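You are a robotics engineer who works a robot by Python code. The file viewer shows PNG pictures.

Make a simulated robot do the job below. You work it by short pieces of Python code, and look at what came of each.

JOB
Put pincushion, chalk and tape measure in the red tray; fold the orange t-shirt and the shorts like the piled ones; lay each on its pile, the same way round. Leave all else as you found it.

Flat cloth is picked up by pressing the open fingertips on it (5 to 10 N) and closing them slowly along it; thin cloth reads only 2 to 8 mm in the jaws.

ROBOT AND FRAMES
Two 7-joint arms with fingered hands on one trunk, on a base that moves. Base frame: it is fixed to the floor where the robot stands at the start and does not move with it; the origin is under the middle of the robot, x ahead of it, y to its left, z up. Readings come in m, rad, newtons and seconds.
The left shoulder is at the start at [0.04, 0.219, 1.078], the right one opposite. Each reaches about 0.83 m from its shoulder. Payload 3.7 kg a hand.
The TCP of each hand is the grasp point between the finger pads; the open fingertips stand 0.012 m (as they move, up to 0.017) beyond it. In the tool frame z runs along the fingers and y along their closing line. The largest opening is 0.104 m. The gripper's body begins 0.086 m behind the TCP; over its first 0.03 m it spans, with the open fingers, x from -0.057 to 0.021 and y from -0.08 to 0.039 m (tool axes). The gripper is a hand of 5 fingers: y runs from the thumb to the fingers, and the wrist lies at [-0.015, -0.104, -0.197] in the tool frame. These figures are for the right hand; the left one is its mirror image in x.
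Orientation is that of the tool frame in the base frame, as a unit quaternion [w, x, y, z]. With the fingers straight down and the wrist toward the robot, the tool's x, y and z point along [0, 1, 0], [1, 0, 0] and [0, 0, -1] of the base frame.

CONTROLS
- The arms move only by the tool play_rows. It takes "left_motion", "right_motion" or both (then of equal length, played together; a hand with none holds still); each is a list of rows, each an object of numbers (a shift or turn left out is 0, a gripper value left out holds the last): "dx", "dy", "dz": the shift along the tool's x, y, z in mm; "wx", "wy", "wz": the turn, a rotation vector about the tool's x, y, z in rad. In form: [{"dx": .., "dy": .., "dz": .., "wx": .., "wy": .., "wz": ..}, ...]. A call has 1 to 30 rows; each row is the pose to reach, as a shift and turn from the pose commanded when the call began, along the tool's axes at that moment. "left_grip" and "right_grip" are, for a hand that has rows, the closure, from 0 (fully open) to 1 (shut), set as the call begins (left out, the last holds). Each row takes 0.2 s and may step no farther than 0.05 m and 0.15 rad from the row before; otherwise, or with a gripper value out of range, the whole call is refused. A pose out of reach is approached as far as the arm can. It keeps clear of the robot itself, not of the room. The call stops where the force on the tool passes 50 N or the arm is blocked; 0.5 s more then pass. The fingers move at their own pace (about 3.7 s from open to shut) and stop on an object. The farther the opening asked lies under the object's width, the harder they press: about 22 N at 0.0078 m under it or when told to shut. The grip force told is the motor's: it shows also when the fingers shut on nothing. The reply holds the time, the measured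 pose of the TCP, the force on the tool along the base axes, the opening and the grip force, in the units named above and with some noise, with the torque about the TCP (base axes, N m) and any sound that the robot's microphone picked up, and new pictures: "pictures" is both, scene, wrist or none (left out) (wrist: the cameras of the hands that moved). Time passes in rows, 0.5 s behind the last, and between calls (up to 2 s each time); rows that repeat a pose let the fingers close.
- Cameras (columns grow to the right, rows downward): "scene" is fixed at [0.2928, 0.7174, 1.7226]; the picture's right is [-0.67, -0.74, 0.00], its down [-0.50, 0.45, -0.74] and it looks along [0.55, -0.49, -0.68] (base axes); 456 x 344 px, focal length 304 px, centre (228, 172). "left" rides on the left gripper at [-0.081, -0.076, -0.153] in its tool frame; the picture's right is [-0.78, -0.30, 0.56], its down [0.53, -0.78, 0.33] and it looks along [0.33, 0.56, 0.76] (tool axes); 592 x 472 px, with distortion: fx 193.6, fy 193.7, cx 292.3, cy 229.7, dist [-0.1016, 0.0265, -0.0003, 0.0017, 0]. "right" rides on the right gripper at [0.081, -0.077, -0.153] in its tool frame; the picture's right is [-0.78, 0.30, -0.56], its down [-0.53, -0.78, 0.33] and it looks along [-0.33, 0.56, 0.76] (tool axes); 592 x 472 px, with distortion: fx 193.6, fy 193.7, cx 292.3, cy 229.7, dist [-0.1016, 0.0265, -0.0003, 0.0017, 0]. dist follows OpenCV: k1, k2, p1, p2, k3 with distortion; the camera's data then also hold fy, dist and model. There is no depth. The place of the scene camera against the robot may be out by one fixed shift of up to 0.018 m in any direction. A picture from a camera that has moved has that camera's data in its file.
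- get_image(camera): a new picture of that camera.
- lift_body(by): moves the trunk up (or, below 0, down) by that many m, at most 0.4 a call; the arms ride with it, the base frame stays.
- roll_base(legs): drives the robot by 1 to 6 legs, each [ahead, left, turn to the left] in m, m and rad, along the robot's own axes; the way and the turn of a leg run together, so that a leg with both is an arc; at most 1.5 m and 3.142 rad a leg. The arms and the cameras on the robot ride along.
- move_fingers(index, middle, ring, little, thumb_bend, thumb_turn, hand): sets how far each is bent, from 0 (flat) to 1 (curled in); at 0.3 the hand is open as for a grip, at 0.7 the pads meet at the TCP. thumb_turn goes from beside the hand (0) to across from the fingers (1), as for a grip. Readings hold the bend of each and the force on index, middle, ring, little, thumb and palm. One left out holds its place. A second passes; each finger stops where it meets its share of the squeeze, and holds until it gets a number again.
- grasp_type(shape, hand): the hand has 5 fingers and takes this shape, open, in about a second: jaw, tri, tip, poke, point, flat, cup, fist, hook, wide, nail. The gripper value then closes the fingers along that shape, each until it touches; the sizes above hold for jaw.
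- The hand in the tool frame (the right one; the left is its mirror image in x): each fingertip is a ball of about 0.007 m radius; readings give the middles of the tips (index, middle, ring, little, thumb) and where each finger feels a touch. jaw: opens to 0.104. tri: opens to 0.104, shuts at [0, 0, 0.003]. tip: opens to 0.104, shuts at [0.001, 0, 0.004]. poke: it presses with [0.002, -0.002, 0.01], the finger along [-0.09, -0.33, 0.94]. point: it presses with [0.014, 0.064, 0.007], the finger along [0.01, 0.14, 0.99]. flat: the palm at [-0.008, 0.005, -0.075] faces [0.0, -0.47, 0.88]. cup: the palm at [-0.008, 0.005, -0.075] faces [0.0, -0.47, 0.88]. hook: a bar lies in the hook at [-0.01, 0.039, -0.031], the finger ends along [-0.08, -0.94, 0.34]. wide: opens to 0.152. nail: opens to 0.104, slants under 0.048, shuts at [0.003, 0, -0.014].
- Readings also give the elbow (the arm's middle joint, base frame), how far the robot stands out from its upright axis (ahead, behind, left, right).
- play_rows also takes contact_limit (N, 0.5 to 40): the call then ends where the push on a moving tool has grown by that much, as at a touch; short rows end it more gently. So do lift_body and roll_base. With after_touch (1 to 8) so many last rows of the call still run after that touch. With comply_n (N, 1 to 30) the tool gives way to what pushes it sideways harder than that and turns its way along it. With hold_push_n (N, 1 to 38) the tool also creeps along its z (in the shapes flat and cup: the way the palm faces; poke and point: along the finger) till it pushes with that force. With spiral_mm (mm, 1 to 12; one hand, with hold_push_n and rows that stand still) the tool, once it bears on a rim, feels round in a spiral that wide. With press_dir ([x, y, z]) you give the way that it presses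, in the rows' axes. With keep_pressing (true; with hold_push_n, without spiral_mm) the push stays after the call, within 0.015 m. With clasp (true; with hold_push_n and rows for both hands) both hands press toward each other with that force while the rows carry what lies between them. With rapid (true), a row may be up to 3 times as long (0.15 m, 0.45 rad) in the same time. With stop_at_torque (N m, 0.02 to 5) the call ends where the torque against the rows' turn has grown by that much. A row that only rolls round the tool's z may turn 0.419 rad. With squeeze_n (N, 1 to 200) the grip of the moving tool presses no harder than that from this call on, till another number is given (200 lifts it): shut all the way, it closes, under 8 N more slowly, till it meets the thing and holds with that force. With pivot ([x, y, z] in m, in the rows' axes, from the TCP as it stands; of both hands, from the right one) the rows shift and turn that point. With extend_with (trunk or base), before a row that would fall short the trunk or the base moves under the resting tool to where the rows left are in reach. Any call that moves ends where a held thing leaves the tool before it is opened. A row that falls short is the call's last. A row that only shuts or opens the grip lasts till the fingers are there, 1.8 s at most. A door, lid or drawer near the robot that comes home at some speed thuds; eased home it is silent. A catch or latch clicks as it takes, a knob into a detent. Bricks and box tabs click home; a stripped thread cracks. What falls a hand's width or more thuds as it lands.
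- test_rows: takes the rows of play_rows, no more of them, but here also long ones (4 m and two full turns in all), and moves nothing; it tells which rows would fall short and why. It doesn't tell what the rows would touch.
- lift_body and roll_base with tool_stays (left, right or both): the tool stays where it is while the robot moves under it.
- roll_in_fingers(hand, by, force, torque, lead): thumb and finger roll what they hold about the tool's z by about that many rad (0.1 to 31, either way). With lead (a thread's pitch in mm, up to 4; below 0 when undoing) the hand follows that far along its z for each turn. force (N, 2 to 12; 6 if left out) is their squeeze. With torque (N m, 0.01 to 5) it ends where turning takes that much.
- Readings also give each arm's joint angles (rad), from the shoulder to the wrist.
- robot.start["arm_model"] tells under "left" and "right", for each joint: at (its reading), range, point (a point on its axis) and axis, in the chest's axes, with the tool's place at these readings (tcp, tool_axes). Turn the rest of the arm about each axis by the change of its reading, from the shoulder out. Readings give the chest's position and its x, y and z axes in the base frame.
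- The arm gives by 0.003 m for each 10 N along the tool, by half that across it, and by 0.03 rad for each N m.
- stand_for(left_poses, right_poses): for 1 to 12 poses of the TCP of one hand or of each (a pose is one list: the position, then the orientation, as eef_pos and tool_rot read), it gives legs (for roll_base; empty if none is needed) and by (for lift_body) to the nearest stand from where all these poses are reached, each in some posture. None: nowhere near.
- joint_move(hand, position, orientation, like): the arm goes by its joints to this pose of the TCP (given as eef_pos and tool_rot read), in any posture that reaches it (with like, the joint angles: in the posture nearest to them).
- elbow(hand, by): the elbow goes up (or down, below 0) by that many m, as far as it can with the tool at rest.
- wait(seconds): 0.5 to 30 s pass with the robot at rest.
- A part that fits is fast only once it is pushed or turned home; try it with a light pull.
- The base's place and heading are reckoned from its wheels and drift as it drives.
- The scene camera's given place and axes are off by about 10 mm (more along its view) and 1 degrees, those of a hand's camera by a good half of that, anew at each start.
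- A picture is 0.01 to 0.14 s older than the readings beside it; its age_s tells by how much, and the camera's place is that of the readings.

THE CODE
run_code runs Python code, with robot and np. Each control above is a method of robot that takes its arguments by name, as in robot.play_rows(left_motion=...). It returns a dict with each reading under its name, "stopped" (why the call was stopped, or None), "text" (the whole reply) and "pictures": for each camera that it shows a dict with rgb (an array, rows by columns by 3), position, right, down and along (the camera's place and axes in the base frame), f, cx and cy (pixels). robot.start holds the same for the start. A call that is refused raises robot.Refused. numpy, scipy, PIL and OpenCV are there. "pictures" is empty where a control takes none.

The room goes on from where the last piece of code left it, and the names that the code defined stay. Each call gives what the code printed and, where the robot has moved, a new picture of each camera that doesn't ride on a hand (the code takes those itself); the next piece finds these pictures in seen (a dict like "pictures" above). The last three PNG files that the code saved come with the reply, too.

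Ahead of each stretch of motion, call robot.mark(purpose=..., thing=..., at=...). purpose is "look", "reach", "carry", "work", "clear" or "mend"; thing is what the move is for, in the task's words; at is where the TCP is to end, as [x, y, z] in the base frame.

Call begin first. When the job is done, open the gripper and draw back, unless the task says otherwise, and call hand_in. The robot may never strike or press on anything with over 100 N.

Request:
begin()

```text
The code runs in /workdir/runs/start0.
time: 0.0
left_eef_pos: [0.5789, 0.1136, 0.9627]
left_tool_rot: [-0.005, 0.707, 0.708, 0.002]
left_ft_force: [0.0, 0.0, 0.0]
left_ft_torque: [0.0, 0.0, 0.0]
left_opening: 0.1036
left_gripper_force: 0.1
left_shape: jaw
left_bend: [0.3, 0.3, 0.3, 0.3, 0.3, 0.97]
left_finger forces: [0.0, 0.0, 0.0, 0.0, 0.0, 0.0]
left_fingertips: [[-0.0061, 0.0576, 0.0034], [0.0106, 0.0584, 0.0045], [0.0278, 0.0599, 0.0005], [0.0435, 0.0577, -0.0186], [0.0004, -0.0588, 0.0017]]
left_joint angles: [1.412, 0.485, -1.072, 1.613, 0.878, -1.642, 0.918]
left_elbow: [0.327, 0.352, 1.041]
right_eef_pos: [0.4602, -0.3254, 0.9974]
right_tool_rot: [-0.002, 0.706, 0.708, 0.001]
right_ft_force: [0.0, 0.0, 0.0]
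right_ft_torque: [0.0, 0.0, 0.0]
right_opening: 0.1036
right_gripper_force: 0.0
right_shape: jaw
right_bend: [0.3, 0.3, 0.3, 0.3, 0.3, 0.97]
right_finger forces: [0.1, 0.1, 0.0, 0.0, 0.0, 0.0]
right_fingertips: [[0.0053, 0.0582, 0.0027], [-0.0109, 0.0592, 0.0044], [-0.0288, 0.0591, 0.0002], [-0.0422, 0.0564, -0.0194], [-0.0003, -0.0583, 0.0022]]
right_joint angles: [1.124, 1.152, -0.597, 2.025, -1.932, 1.658, -2.487]
right_elbow: [0.1729, -0.5039, 1.0331]
trunk travel left (down, up): [-0.315, 0.157]
robot x, y, heading: [0.0002, -0.002, 0.002]
stands out: [0.66, 0.39, 0.42, 0.58]
chest position: [0.001, -0.0005, 1.0784]
chest axes: [[1.0, 0.0, -0.0009], [0.0, 1.0, 0.0005], [0.0009, -0.0005, 1.0]]
at 0 s; pictures: scene
```

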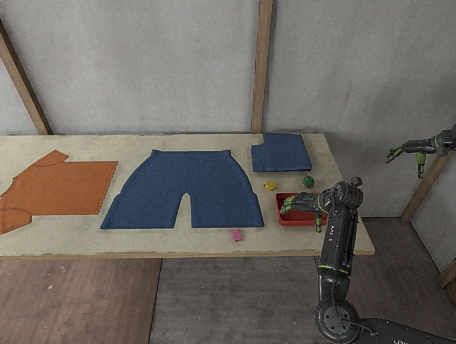

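```python
import numpy as np, cv2
from PIL import Image
print(robot.start.keys())
for k,v in robot.start.items():
    if k not in ('pictures','text'): print(k, v)
for k,p in robot.start['pictures'].items():
    print(k,{a:b for a,b in p.items() if a!='rgb'})
def save(p,name,s=2,crop=None):
    im=p['rgb'] if isinstance(p,dict) else p
    if crop: im=im[crop[1]:crop[3],crop[0]:crop[2]]
    im=cv2.resize(im,None,fx=s,fy=s,interpolation=cv2.INTER_CUBIC)
    Image.fromarray(im).save(name)
r=robot.get_image(camera='scene'); print(r.keys()); S0=r['pictures']['scene']
save(S0,'s.png',3)
L0=robot.get_image(camera='left')['pictures']['left']; save(L0,'l.png',2)
R0=robot.get_image(camera='right')['pictures']['right']; save(R0,'r.png',2)
print({a:b for a,b in L0.items() if a!='rgb'})
```

```text
dict_keys(['stopped', 'text', 'time', 'left_eef_pos', 'left_tool_rot', 'left_ft_force', 'left_ft_torque', 'left_opening', 'left_gripper_force', 'left_shape', 'left_bend', 'left_finger forces', 'left_fingertips', 'left_joint angles', 'left_elbow', 'right_eef_pos', 'right_tool_rot', 'right_ft_force', 'right_ft_torque', 'right_opening', 'right_gripper_force', 'right_shape', 'right_bend', 'right_finger forces', 'right_fingertips', 'right_joint angles', 'right_elbow', 'trunk travel left (down, up)', 'robot x, y, heading', 'stands out', 'chest position', 'chest axes', 'pictures', 'arm_model'])
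stopped None
time 0.0
left_eef_pos [0.5789, 0.1136, 0.9627]
left_tool_rot [-0.005, 0.707, 0.708, 0.002]
left_ft_force [0.0, 0.0, 0.0]
left_ft_torque [0.0, 0.0, 0.0]
left_opening 0.1036
left_gripper_force 0.1
left_shape jaw
left_bend [0.3, 0.3, 0.3, 0.3, 0.3, 0.97]
left_finger forces [0.0, 0.0, 0.0, 0.0, 0.0, 0.0]
left_fingertips [[-0.0061, 0.0576, 0.0034], [0.0106, 0.0584, 0.0045], [0.0278, 0.0599, 0.0005], [0.0435, 0.0577, -0.0186], [0.0004, -0.0588, 0.0017]]
left_joint angles [1.412, 0.485, -1.072, 1.613, 0.878, -1.642, 0.918]
left_elbow [0.327, 0.352, 1.041]
right_eef_pos [0.4602, -0.3254, 0.9974]
right_tool_rot [-0.002, 0.706, 0.708, 0.001]
right_ft_force [0.0, 0.0, 0.0]
right_ft_torque [0.0, 0.0, 0.0]
right_opening 0.1036
right_gripper_force 0.0
right_shape jaw
right_bend [0.3, 0.3, 0.3, 0.3, 0.3, 0.97]
right_finger forces [0.1, 0.1, 0.0, 0.0, 0.0, 0.0]
right_fingertips [[0.0053, 0.0582, 0.0027], [-0.0109, 0.0592, 0.0044], [-0.0288, 0.0591, 0.0002], [-0.0422, 0.0564, -0.0194], [-0.0003, -0.0583, 0.0022]]
right_joint angles [1.124, 1.152, -0.597, 2.025, -1.932, 1.658, -2.487]
right_elbow [0.1729, -0.5039, 1.0331]
trunk travel left (down, up) [-0.315, 0.157]
robot x, y, heading [0.0002, -0.002, 0.002]
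stands out [0.66, 0.39, 0.42, 0.58]
chest position [0.001, -0.0005, 1.0784]
chest axes [[1.0, 0.0, -0.0009], [0.0, 1.0, 0.0005], [0.0009, -0.0005, 1.0]]
arm_model {'left': {'at': [1.41197, 0.48503, -1.07181, 1.61303, 0.87755, -1.64305, 0.91892], 'range': [[-1.15192, 2.96706], [-0.40143, 2.56563], [-2.56563, 2.56563], [0.03491, 2.51327], [-2.86234, 2.86234], [-2.00713, 2.00713], [-3.00197, 3.00197]], 'point': [[0.039, 0.1512, -0.0007], [0.039, 0.2197, -0.0008], [0.1221, 0.2641, -0.014], [0.3257, 0.352, -0.0368], [0.385, 0.2862, -0.0005], [0.473, 0.1278, 0.082], [0.5061, 0.1282, 0.038]], 'axis': [[0.0, -1.0, 0.0005], [0.1573, 0.0005, 0.9876], [-0.8736, -0.4662, 0.1394], [0.0823, -0.4238, -0.902], [-0.4422, 0.7956, -0.4141], [-0.6344, -0.6038, -0.4826], [-0.6004, -0.0082, 0.7996]], 'slides': [False, False, False, False, False, False, False], 'tcp': [0.5772, 0.1147, -0.1155], 'tool_axes': [[-0.002, 1.0, 0.0087], [1.0, 0.002, -0.0017], [-0.0017, 0.0087, -1.0]]}, 'right': {'at': [1.12469, 1.15262, -0.59725, 2.02493, -1.93121, 1.65876, -2.48622], 'range': [[-1.15192, 2.96706], [-0.40143, 2.56563], [-2.56563, 2.56563], [0.03491, 2.51327], [-2.86234, 2.86234], [-2.00713, 2.00713], [-3.00197, 3.00197]], 'point': [[0.039, -0.1501, -0.0006], [0.039, -0.2186, -0.0006], [0.0739, -0.3056, -0.0171], [0.1716, -0.5039, -0.0454], [0.2394, -0.4615, 0.0075], [0.3541, -0.3408, 0.1166], [0.3872, -0.3405, 0.0727]], 'axis': [[0.0, -1.0, 0.0005], [-0.4305, -0.0005, -0.9026], [0.3665, -0.9139, -0.1743], [-0.4399, -0.3353, 0.8331], [0.576, 0.6063, 0.5482], [-0.4895, 0.793, -0.3627], [0.6015, 0.006, -0.7988]], 'slides': [False, False, False, False, False, False, False], 'tcp': [0.4584, -0.3245, -0.0806], 'tool_axes': [[-0.0034, 1.0, 0.0049], [1.0, 0.0034, -0.0004], [-0.0004, 0.0049, -1.0]]}}
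scene {'position': array([0.2928, 0.7174, 1.7226]), 'right': array([-0.6692, -0.7431,  0.    ]), 'down': array([-0.5031,  0.4531, -0.7359]), 'along': array([ 0.5469, -0.4924, -0.6771]), 'f': 304.0, 'cx': 228.0, 'cy': 172.0, 'age_s': 0.096}
right {'position': array([ 0.3832, -0.2445,  1.1498]), 'right': array([ 0.3004, -0.7777,  0.5523]), 'down': array([-0.7756, -0.5363, -0.3332]), 'along': array([ 0.5553, -0.3282, -0.7642]), 'f': 193.6, 'cx': 292.3, 'cy': 229.7, 'fy': 193.7, 'dist': array([-0.1016,  0.0265, -0.0003,  0.0017,  0.    ]), 'model': 'radial', 'age_s': 0.096}
left {'position': array([0.5035, 0.031 , 1.1144]), 'right': array([-0.2963, -0.7719, -0.5625]), 'down': array([-0.7794,  0.5358, -0.3249]), 'along': array([ 0.5521,  0.3422, -0.7603]), 'f': 193.6, 'cx': 292.3, 'cy': 229.7, 'fy': 193.7, 'dist': array([-0.1016,  0.0265, -0.0003,  0.0017,  0.    ]), 'model': 'radial', 'age_s': 0.087}
dict_keys(['stopped', 'text', 'taken', 'pictures'])
{'position': array([0.5035, 0.031 , 1.1144]), 'right': array([-0.2963, -0.7719, -0.5625]), 'down': array([-0.7794,  0.5358, -0.3249]), 'along': array([ 0.5521,  0.3422, -0.7603]), 'f': 193.6, 'cx': 292.3, 'cy': 229.7, 'fy': 193.7, 'dist': array([-0.1016,  0.0265, -0.0003,  0.0017,  0.    ]), 'model': 'radial', 'age_s': 0.087}
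at 0 s; pictures: s.png, l.png, r.png
```

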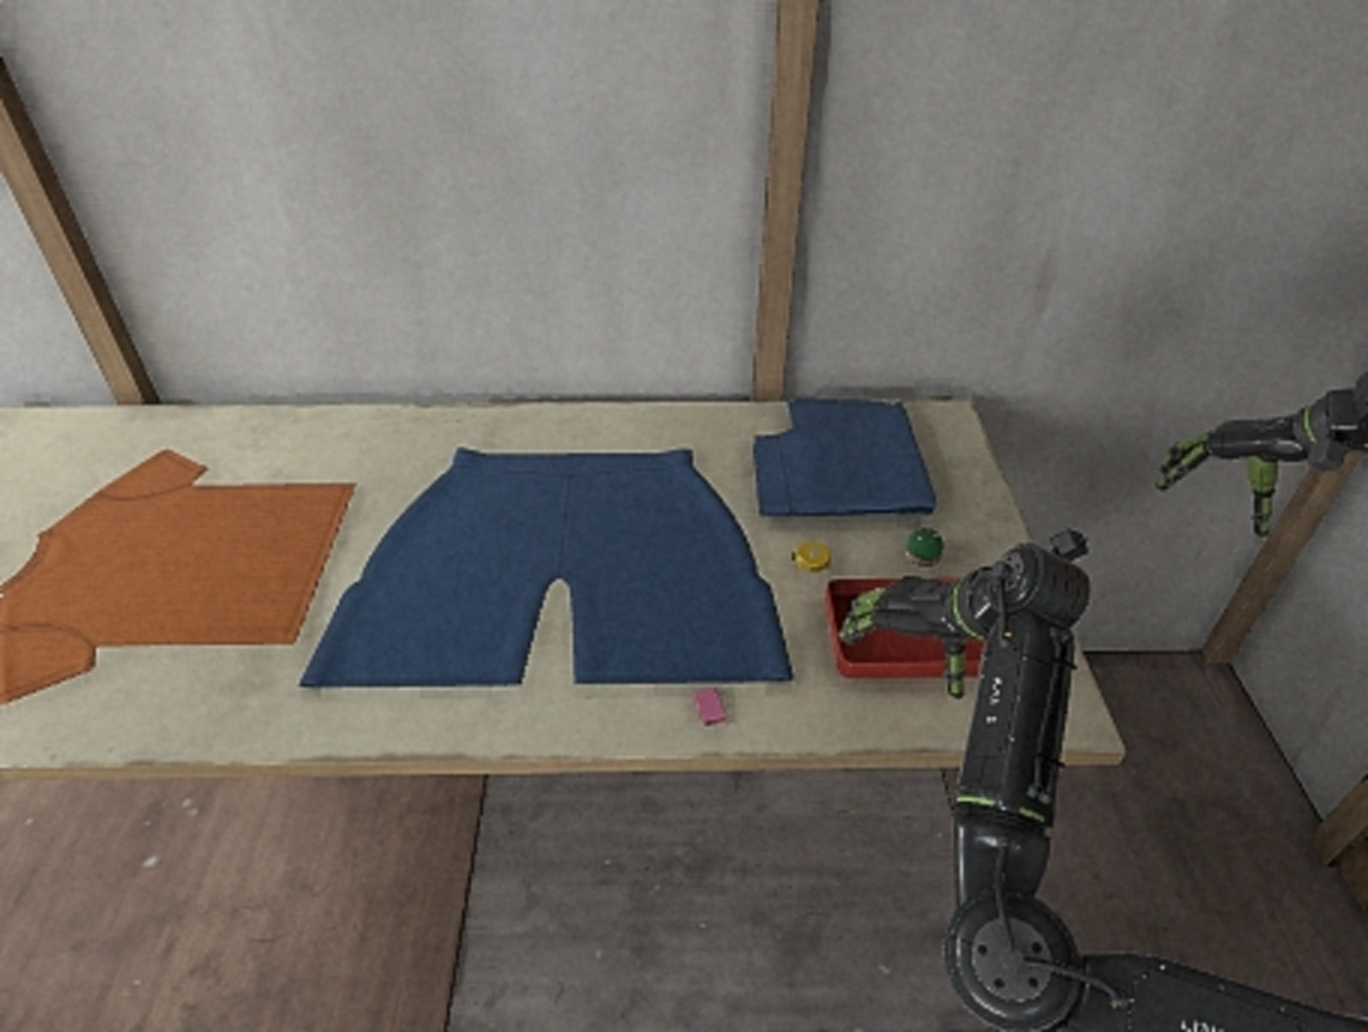

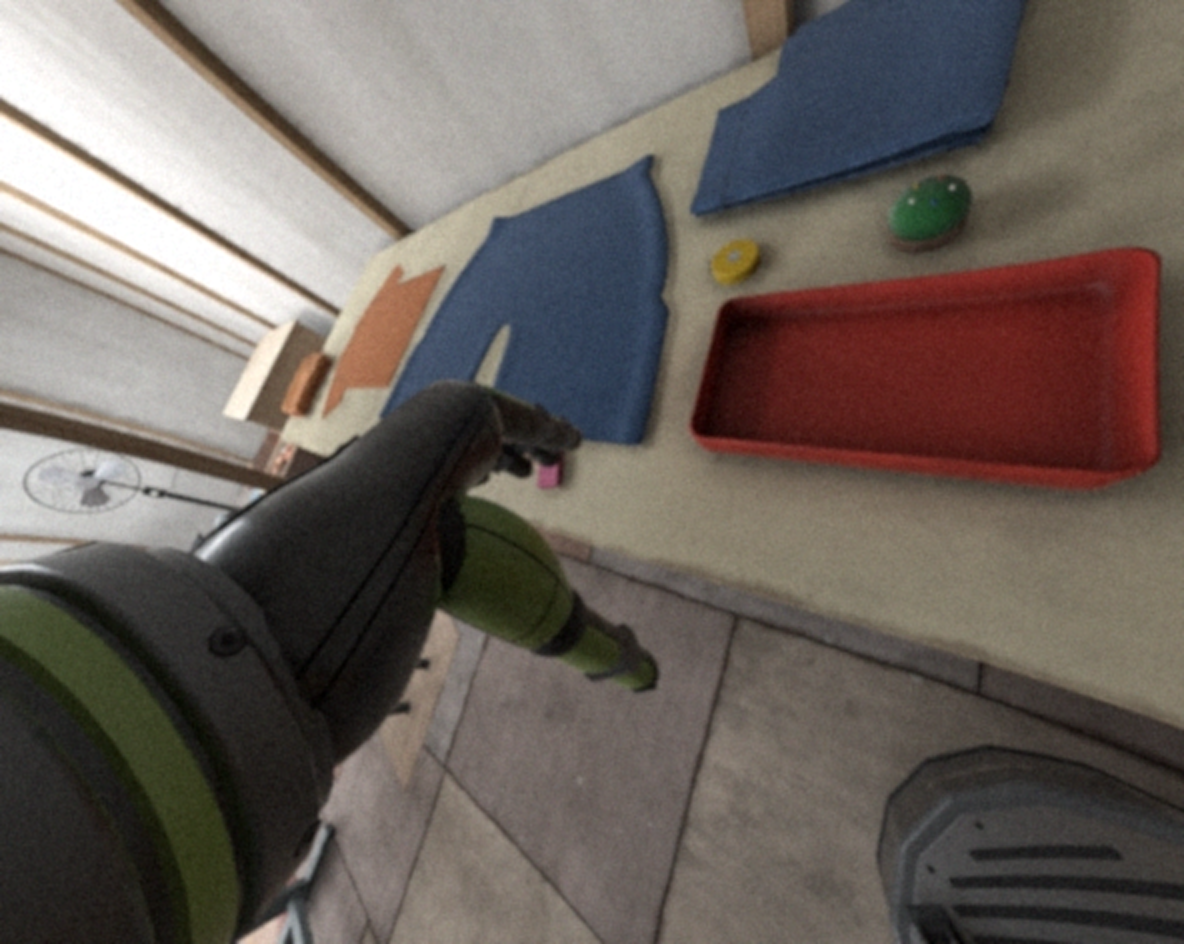

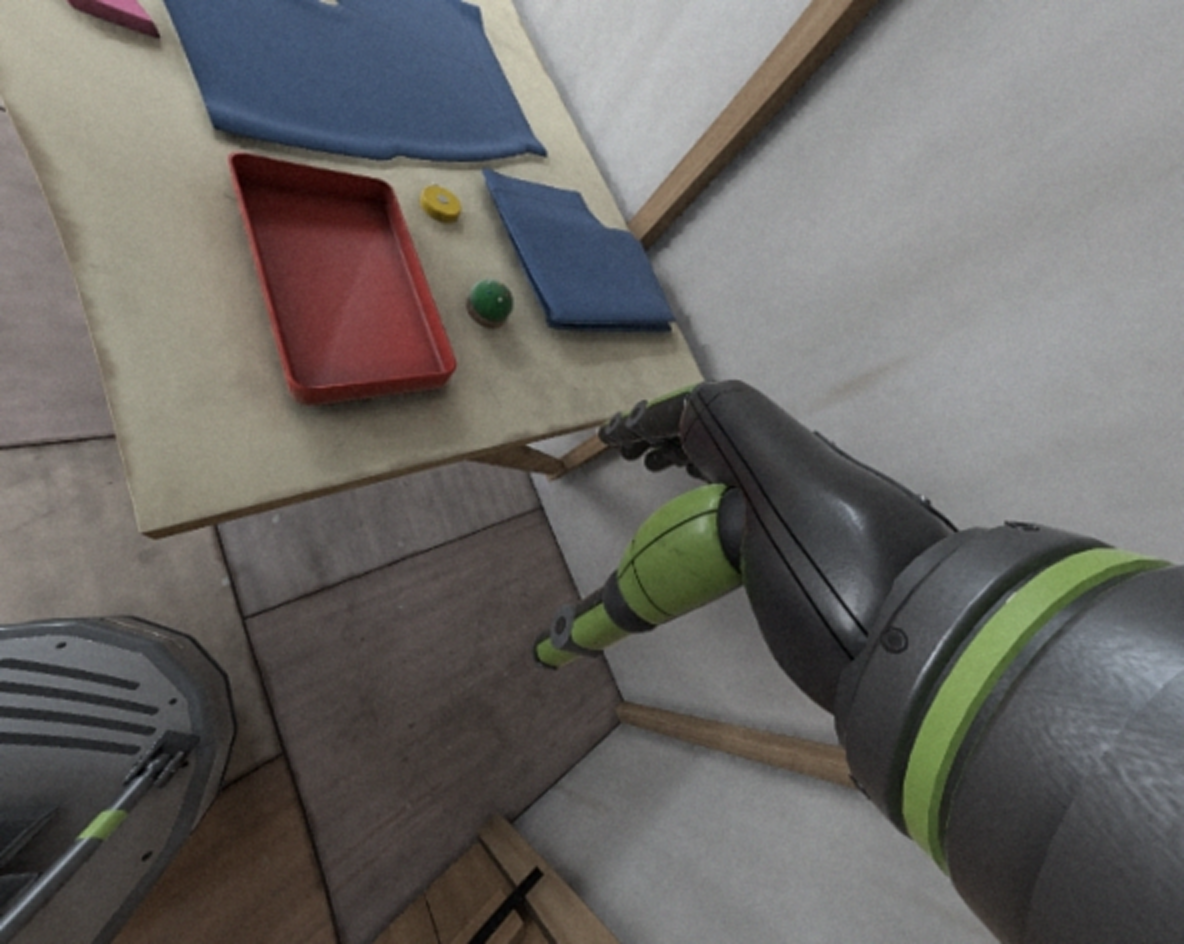

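```python
from scipy.spatial.transform import Rotation as Rot
def camK(p):
    return np.array([[p['f'],0,p['cx']],[0,p.get('fy',p['f']),p['cy']],[0,0,1.]]), np.array(p.get('dist',np.zeros(5)),float)
def camR(p):
    return np.array([p['right'],p['down'],p['along']],float)
def ray(p,u,v):
    K,d=camK(p)
    xy=cv2.undistortPointsIter(np.array([[[u,v]]],float),K,d,None,None,(cv2.TERM_CRITERIA_COUNT|cv2.TERM_CRITERIA_EPS,100,1e-9))[0,0]
    w=camR(p).T@np.array([xy[0],xy[1],1.]); return np.array(p['position'],float), w/np.linalg.norm(w)
def onz(p,u,v,z):
    o,w=ray(p,u,v); return o+w*(z-o[2])/w[2]
def proj(p,P):
    P=np.atleast_2d(P).astype(float); c=(P-np.array(p['position']))@camR(p).T
    K,d=camK(p); zc=np.where(c[:,2]>1e-3,c[:,2],np.nan)
    x=c[:,0]/zc;y=c[:,1]/zc;r2=x*x+y*y
    k=1+d[0]*r2+d[1]*r2*r2+d[4]*r2**3
    xd=x*k+2*d[2]*x*y+d[3]*(r2+2*x*x); yd=y*k+d[2]*(r2+2*y*y)+2*d[3]*x*y
    return np.stack([K[0,0]*xd+K[0,2],K[1,1]*yd+K[1,2]],1)
def tri(obs):
    A=np.zeros((3,3));b=np.zeros(3);rs=[]
    for p,u,v in obs:
        o,w=ray(p,u,v);M=np.eye(3)-np.outer(w,w);A+=M;b+=M@o;rs.append((o,M))
    X=np.linalg.solve(A,b); return X,[round(float(np.linalg.norm(M@(X-o))),4) for o,M in rs]
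pts={'tape':[(S0,813/3,553/3),(L0,735/2,257/2),(R0,442/2,200/2)],
'pin':[(S0,925/3,545/3),(L0,930/2,210/2),(R0,490/2,301/2)],
'shorts hem R':[(S0,792/3,680/3),(L0,642/2,443/2),(R0,215/2,129/2)],
'shorts waist R':[(S0,691/3,451/3),(L0,653/2,156/2),(R0,546/2,154/2)],
'pile nl':[(S0,760/3,514/3),(L0,693/2,212/2),(R0,484/2,171/2)],
'pile nr':[(S0,935/3,508/3),(L0,992/2,125/2),(R0,549/2,322/2)],
'table corner':[(S0,1126/3,752/3),(R0,140/2,532/2)],
'crotch':[(S0,560/3,577/3),(L0,508/2,324/2),(R0,335/2,4/2)],
}
for k,o in pts.items():
    o=[(p,u-.33 if p is S0 else u-.25,v-.33 if p is S0 else v-.25) for p,u,v in o]
    print(k,tri(o), tri(o[1:])[0] if len(o)>2 else '')
```

```text
tape (array([ 0.87448511, -0.06973006,  0.77228335]), [0.0071, 0.0119, 0.0076]) [ 0.84871558 -0.07383718  0.79420857]
pin (array([ 0.76675186, -0.20290455,  0.77932431]), [0.0113, 0.015, 0.0059]) [ 0.74542196 -0.2013493   0.80076997]
shorts hem R (array([0.73898832, 0.1239228 , 0.76423673]), [0.0034, 0.0076, 0.0052]) [0.72359015 0.11257143 0.78267027]
shorts waist R (array([ 1.1844371 , -0.10569133,  0.76721286]), [0.0086, 0.0105, 0.01]) [ 1.15006698 -0.10848523  0.78682545]
pile nl (array([ 0.98775079, -0.07367727,  0.77525734]), [0.0093, 0.0138, 0.0101]) [ 0.95141043 -0.07864849  0.80107857]
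pile nr (array([ 0.80437827, -0.2793577 ,  0.78021242]), [0.012, 0.0157, 0.0054]) [ 0.78020974 -0.27375497  0.80128682]
table corner (array([ 0.39139273, -0.10191285,  0.75677653]), [0.0058, 0.0058]) 
crotch (array([1.09159404, 0.23954062, 0.76569707]), [0.0019, 0.0055, 0.0043]) [1.06224357 0.22377442 0.78259787]
at 0 s; pictures: none, as the robot has not moved
```

```python
TH=np.radians(-42.0)
def mkframe(th):
    return np.array([np.cos(th),np.sin(th),0]),np.array([-np.sin(th),np.cos(th),0])
EF,EL=mkframe(TH)
def T2B(a,b,z): return a*EF+b*EL+np.array([0,0,z])
def B2T(P): P=np.asarray(P); return np.array([P@EF,P@EL,P[...,2]]).T
def ortho(p,z,a0,a1,b0,b1,res=0.002,grid=0.1,name=None):
    # picture: up = +a (ahead), left = +b
    A=np.arange(a1,a0,-res);Bv=np.arange(b1,b0,-res)
    bb,aa=np.meshgrid(Bv,A)
    P=aa[...,None]*EF+bb[...,None]*EL+np.array([0,0,z])
    uv=proj(p,P.reshape(-1,3)).reshape(aa.shape+(2,)).astype(np.float32)
    c=(P-np.array(p['position']))@camR(p).T
    bad=(c[...,2]<1e-3)|(np.hypot(c[...,0],c[...,1])>2.6*c[...,2])
    uv[bad]=-10; uv=np.nan_to_num(uv,nan=-10)
    im=cv2.remap(p['rgb'],uv[...,0],uv[...,1],cv2.INTER_CUBIC)
    if grid:
        ov=im.copy()
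        for a in np.arange(np.ceil(a0/grid)*grid,a1,grid):
            y=int(round((a1-a)/res)); cv2.line(ov,(0,y),(im.shape[1],y),(255,255,255),1)
        for b in np.arange(np.ceil(b0/grid)*grid,b1,grid):
            x=int(round((b1-b)/res)); cv2.line(ov,(x,0),(x,im.shape[0]),(255,255,255),1)
        im=cv2.addWeighted(im,.75,ov,.25,0)
        for a in np.arange(np.ceil(a0/grid)*grid,a1,grid):
            y=int(round((a1-a)/res)); cv2.putText(im,'%.2f'%a,(0,y-2),0,.4,(255,255,0),1)
        for b in np.arange(np.ceil(b0/grid)*grid,b1,grid):
            x=int(round((b1-b)/res)); cv2.putText(im,'%.2f'%b,(x+2,12),0,.4,(255,255,0),1)
    if name: Image.fromarray(im).save(name)
    return im
ortho(S0,0.76,0.25,1.25,0.0,2.4,res=0.0016,name='s.png')
ortho(L0,0.76,0.25,1.25,0.0,3.0,res=0.002,name='l.png')
ortho(R0,0.76,0.25,1.25,0.0,1.2,res=0.001,name='r.png');
```

```text
at 0 s; pictures: s.png, l.png, r.png
```

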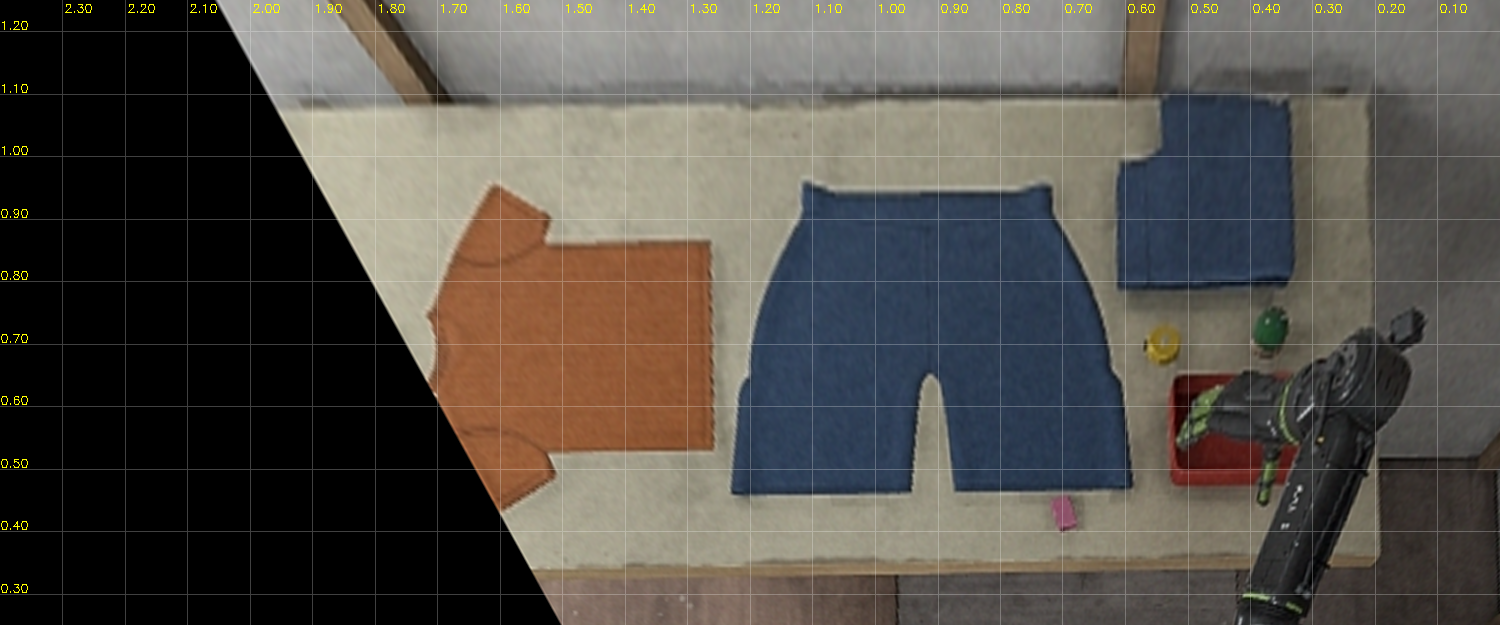

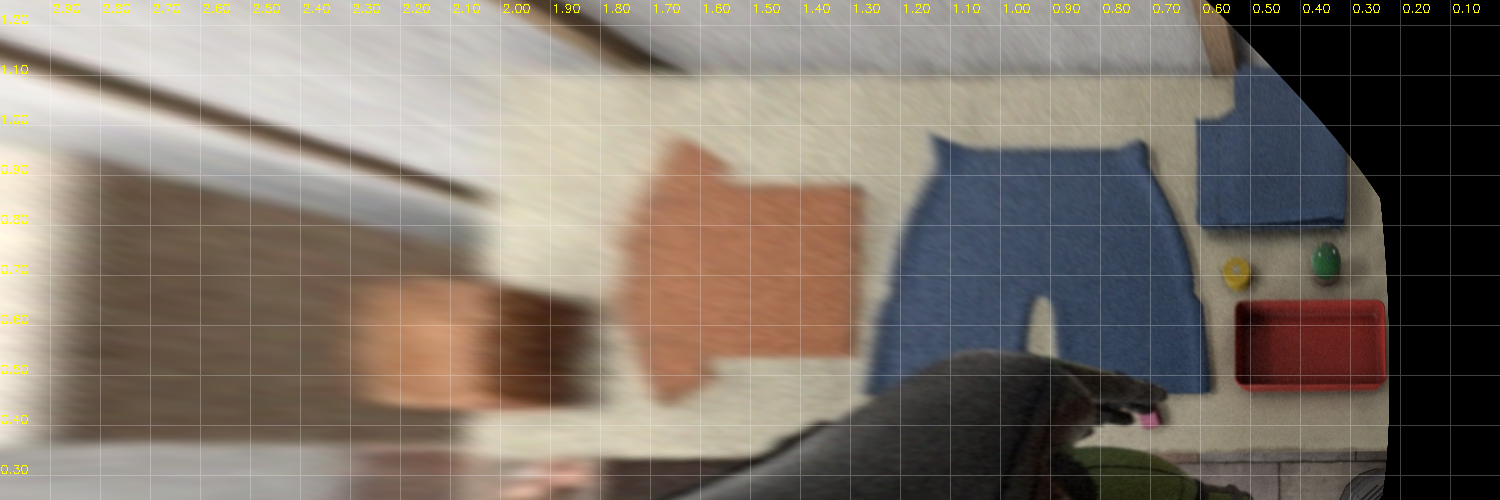

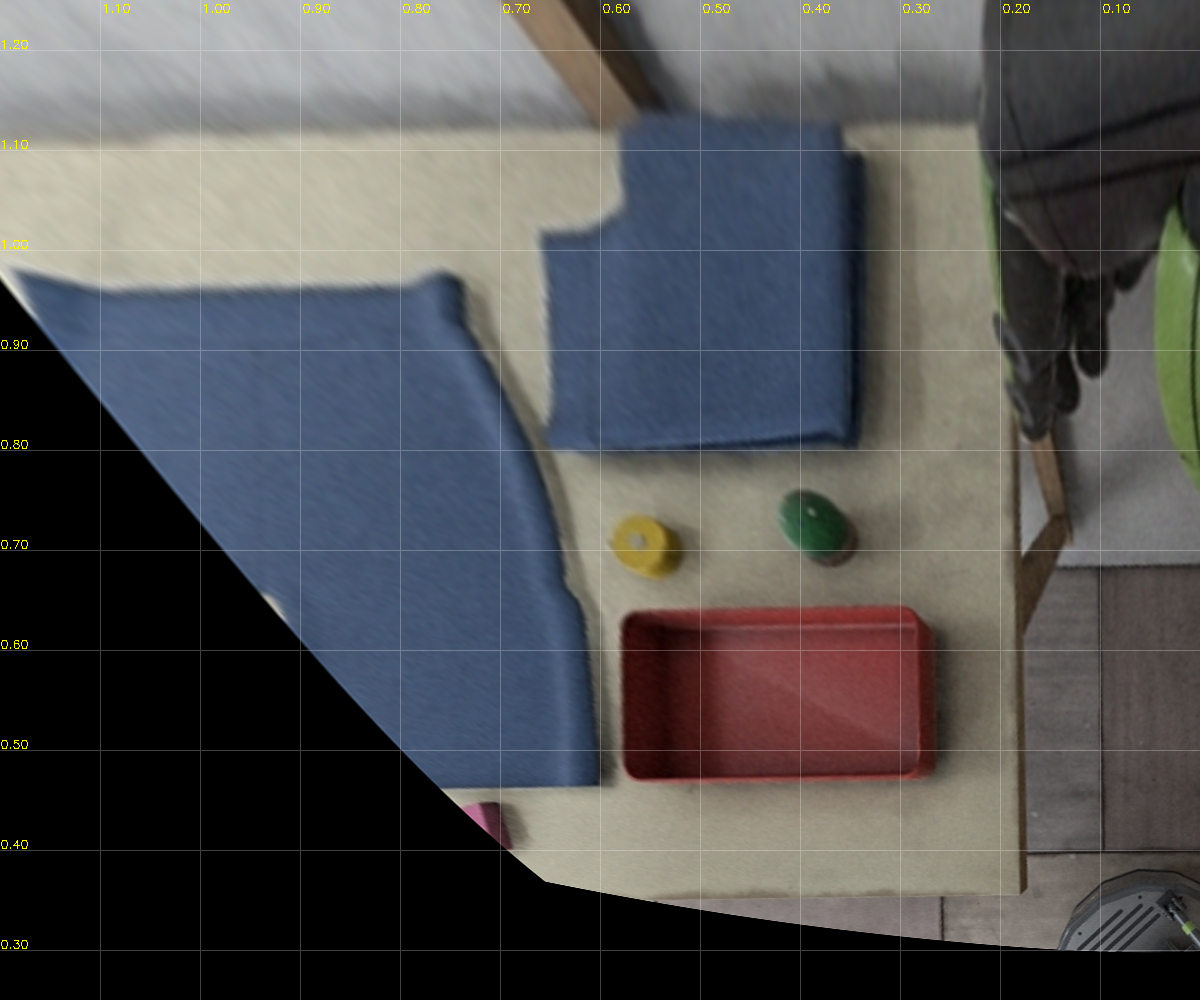

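```python
def avg(cam,n=8):
    ps=[robot.get_image(camera=cam)['pictures'][cam] for _ in range(n)]
    p=dict(ps[-1]); p['rgb']=np.clip(np.mean([q['rgb'].astype(float) for q in ps],0)+.5,0,255).astype(np.uint8); return p
S0=avg('scene',12);L0=avg('left',12);R0=avg('right',12)
def enh(im,g=0.7):
    im=im.astype(float); lo,hi=np.percentile(im,1),np.percentile(im,99.5)
    return (np.clip((im-lo)/(hi-lo),0,1)**g*255).astype(np.uint8)
def zoom(p,crop,s,name,g=0.7):
    im=p['rgb'][crop[1]:crop[3],crop[0]:crop[2]]
    im=cv2.resize(enh(im,g),None,fx=s,fy=s,interpolation=cv2.INTER_CUBIC); Image.fromarray(im).save(name)
zoom(S0,(235,120,335,200),11,'s.png')
zoom(L0,(330,0,530,150),6,'l.png')
zoom(R0,(200,70,360,180),7,'r.png')
print(robot.get_image(camera='scene')['text'])
```

```text
taken
at 0 s; pictures: s.png, l.png, r.png
```

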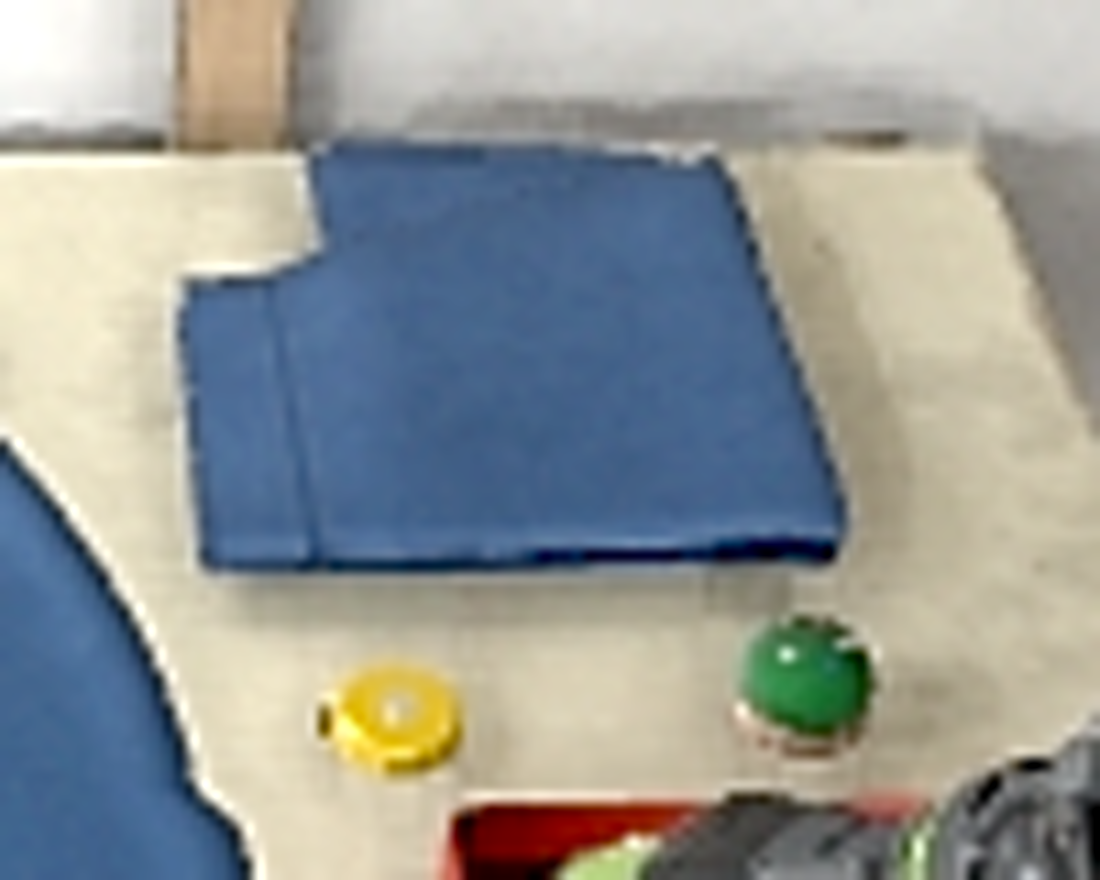

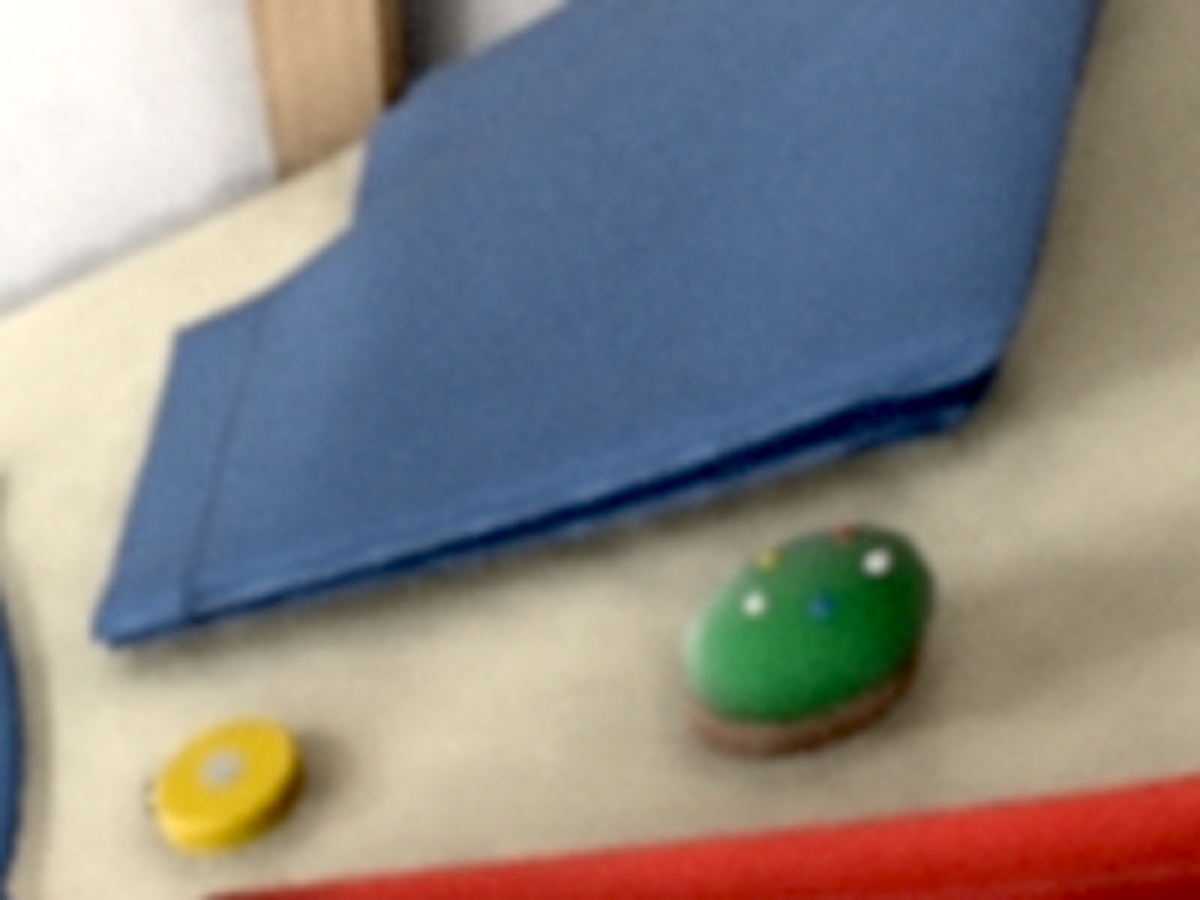

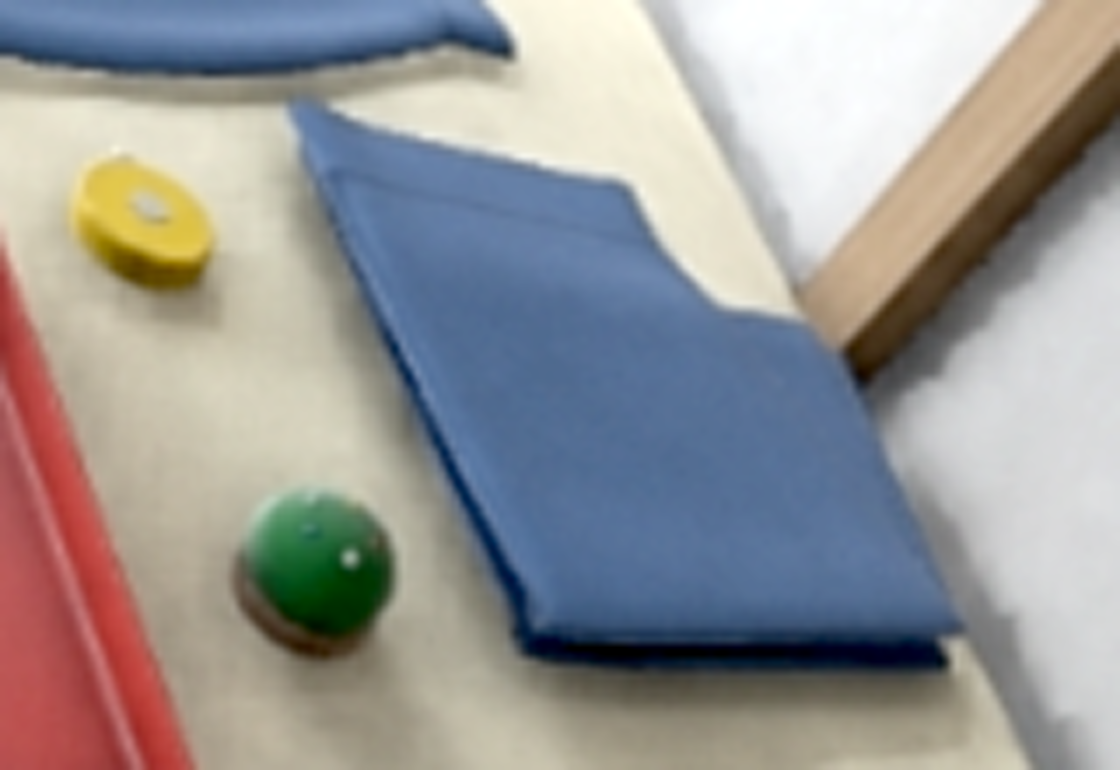

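```python
zoom(L0,(100,110,240,250),8,'l.png',1)
zoom(S0,(90,135,280,250),7,'s.png')
zoom(S0,(0,135,130,250),8,'r.png',1)
```

```text
at 0 s; pictures: l.png, s.png, r.png
```

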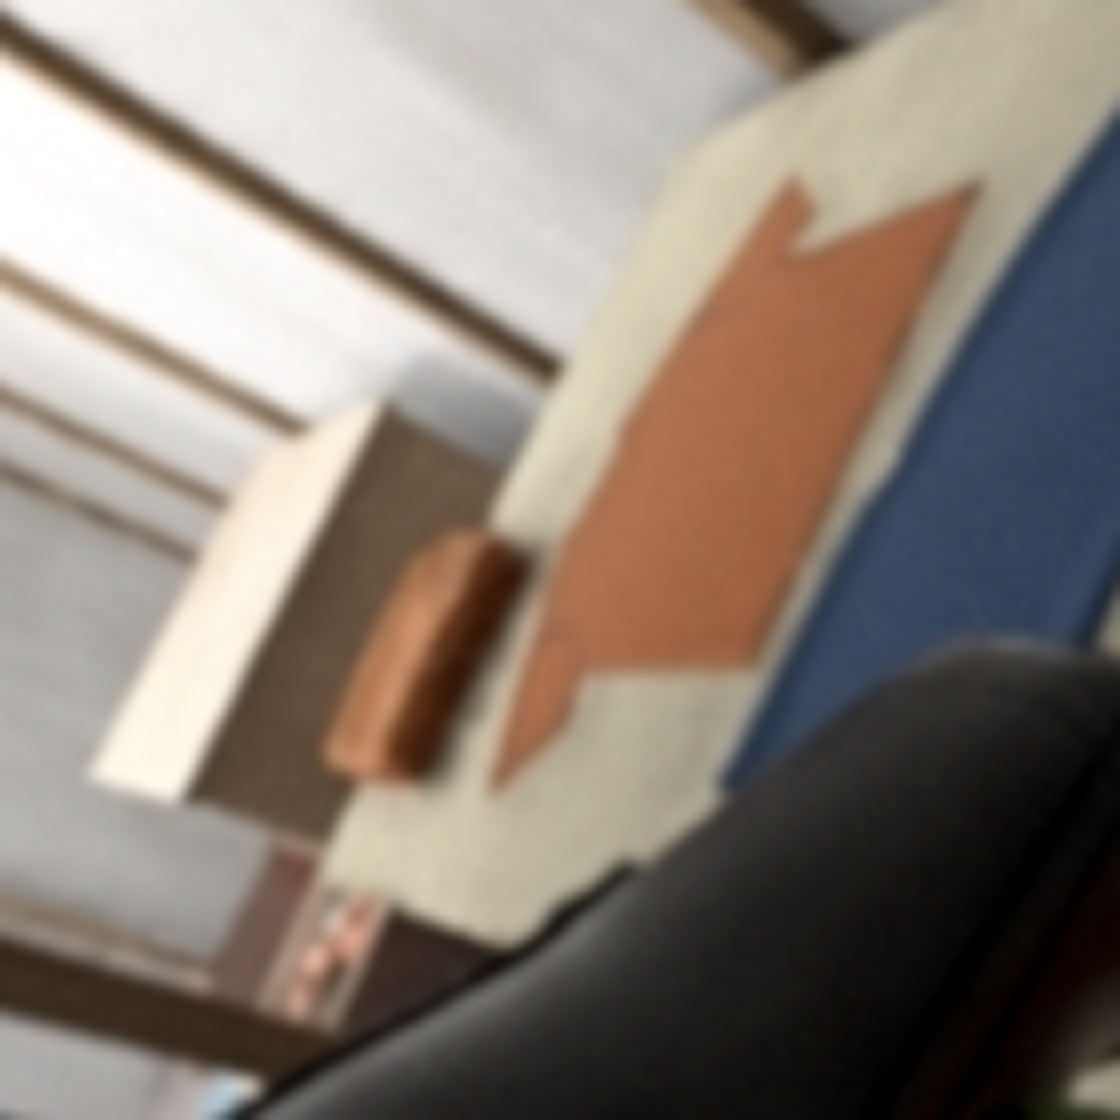

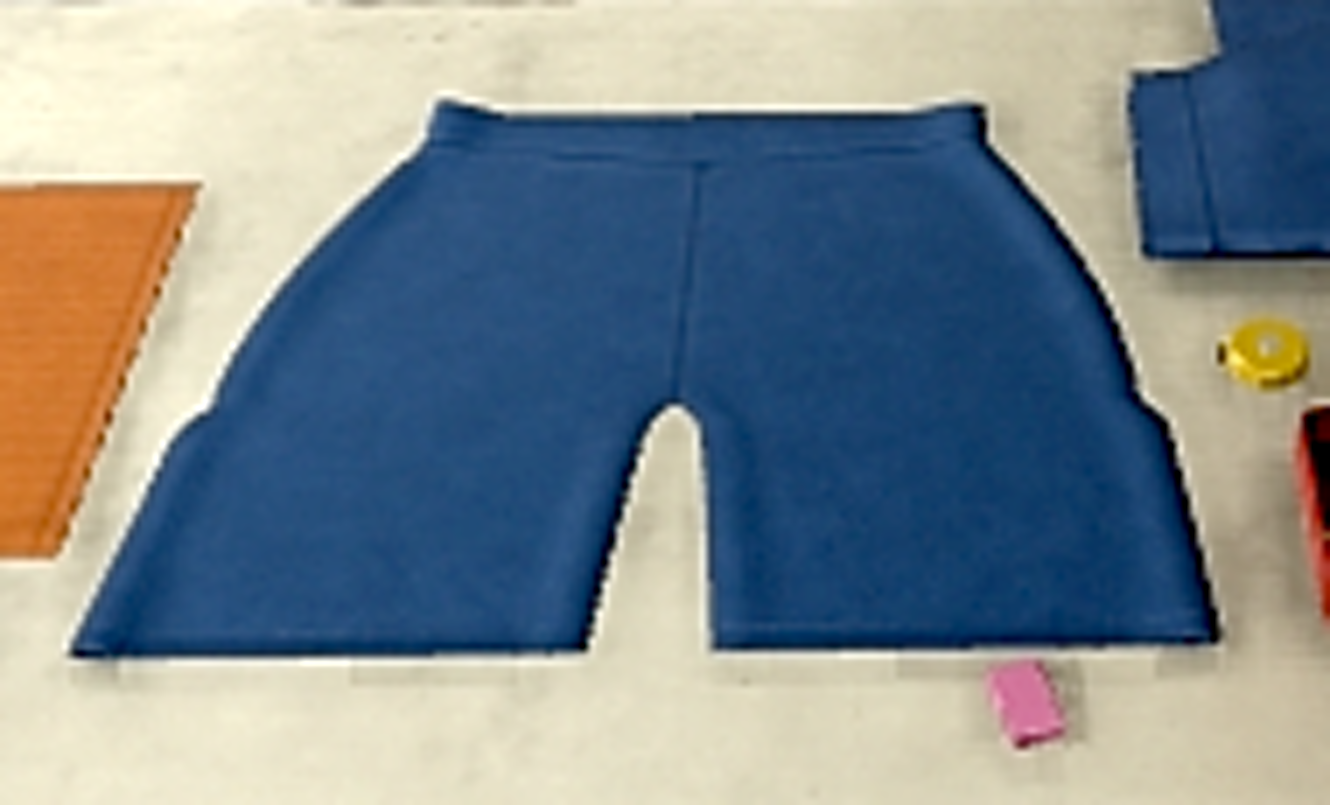

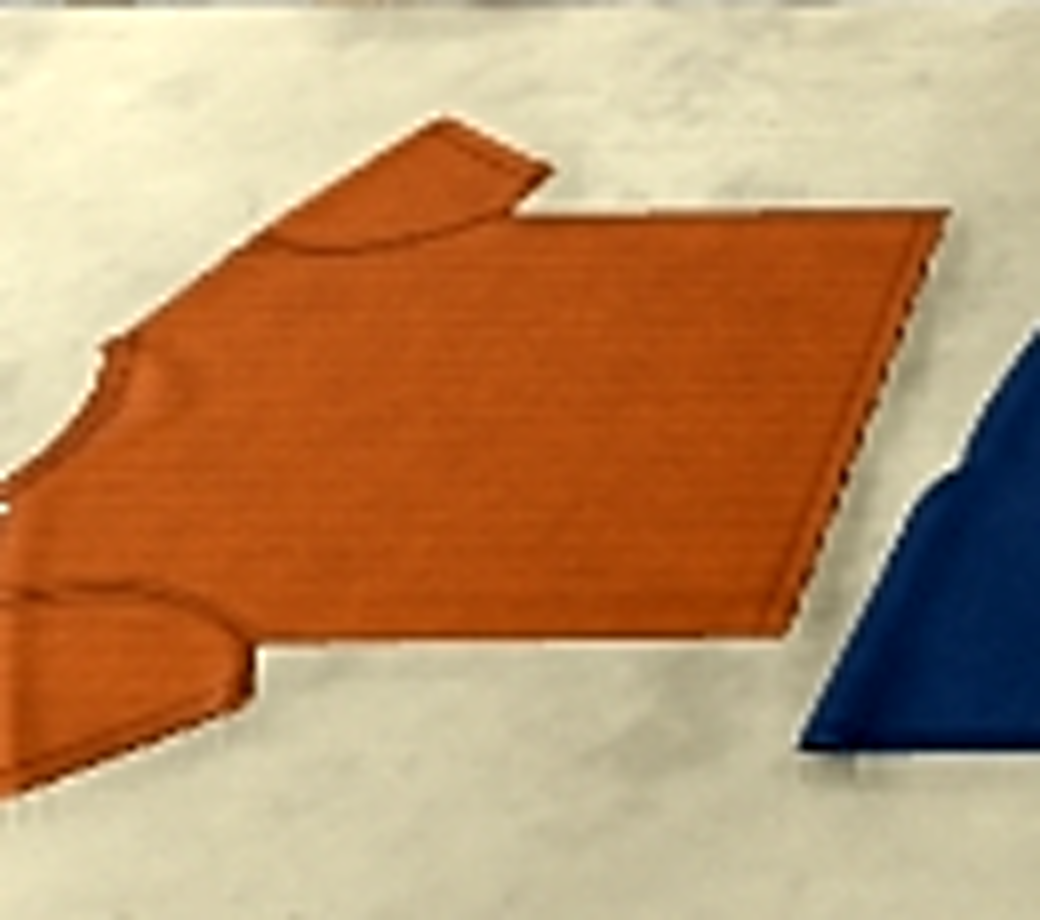

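```python
def q2R(q): return Rot.from_quat([q[1],q[2],q[3],q[0]]).as_matrix()
def R2q(R): q=Rot.from_matrix(R).as_quat(); return [q[3],q[0],q[1],q[2]]
def tipsW(r,h): return np.array(r[h+'_eef_pos'])+np.array(r[h+'_fingertips'])@q2R(r[h+'_tool_rot']).T
def over(p,pts,crop,s,name=None,g=0.6):
    im=p['rgb'][crop[1]:crop[3],crop[0]:crop[2]]
    im=cv2.resize(enh(im,g),None,fx=s,fy=s,interpolation=cv2.INTER_CUBIC).copy()
    if len(pts):
      for uv in proj(p,pts):
        if np.isfinite(uv).all():
            cv2.circle(im,(int((uv[0]-crop[0]+.5)*s),int((uv[1]-crop[1]+.5)*s)),3,(255,0,0),-1)
    if name: Image.fromarray(im).save(name)
    return im
st=robot.start
over(S0,np.vstack([tipsW(st,'left'),tipsW(st,'right')]),(270,120,440,245),8,'s.png')
a=over(L0,tipsW(st,'left'),(230,180,350,360),5); b=over(R0,tipsW(st,'right'),(250,180,370,360),5)
Image.fromarray(np.hstack([a,b])).save('l.png')
EF,EL=mkframe(0)
ims=[np.hstack([ortho(p,z,-0.1,0.5,-0.4,0.4,res=0.002) for p in (L0,R0)]) for z in (0.15,0.25,0.35)]
Image.fromarray(np.vstack(ims)).save('r.png')
EF,EL=mkframe(TH)
```

```text
at 0 s; pictures: s.png, l.png, r.png
```

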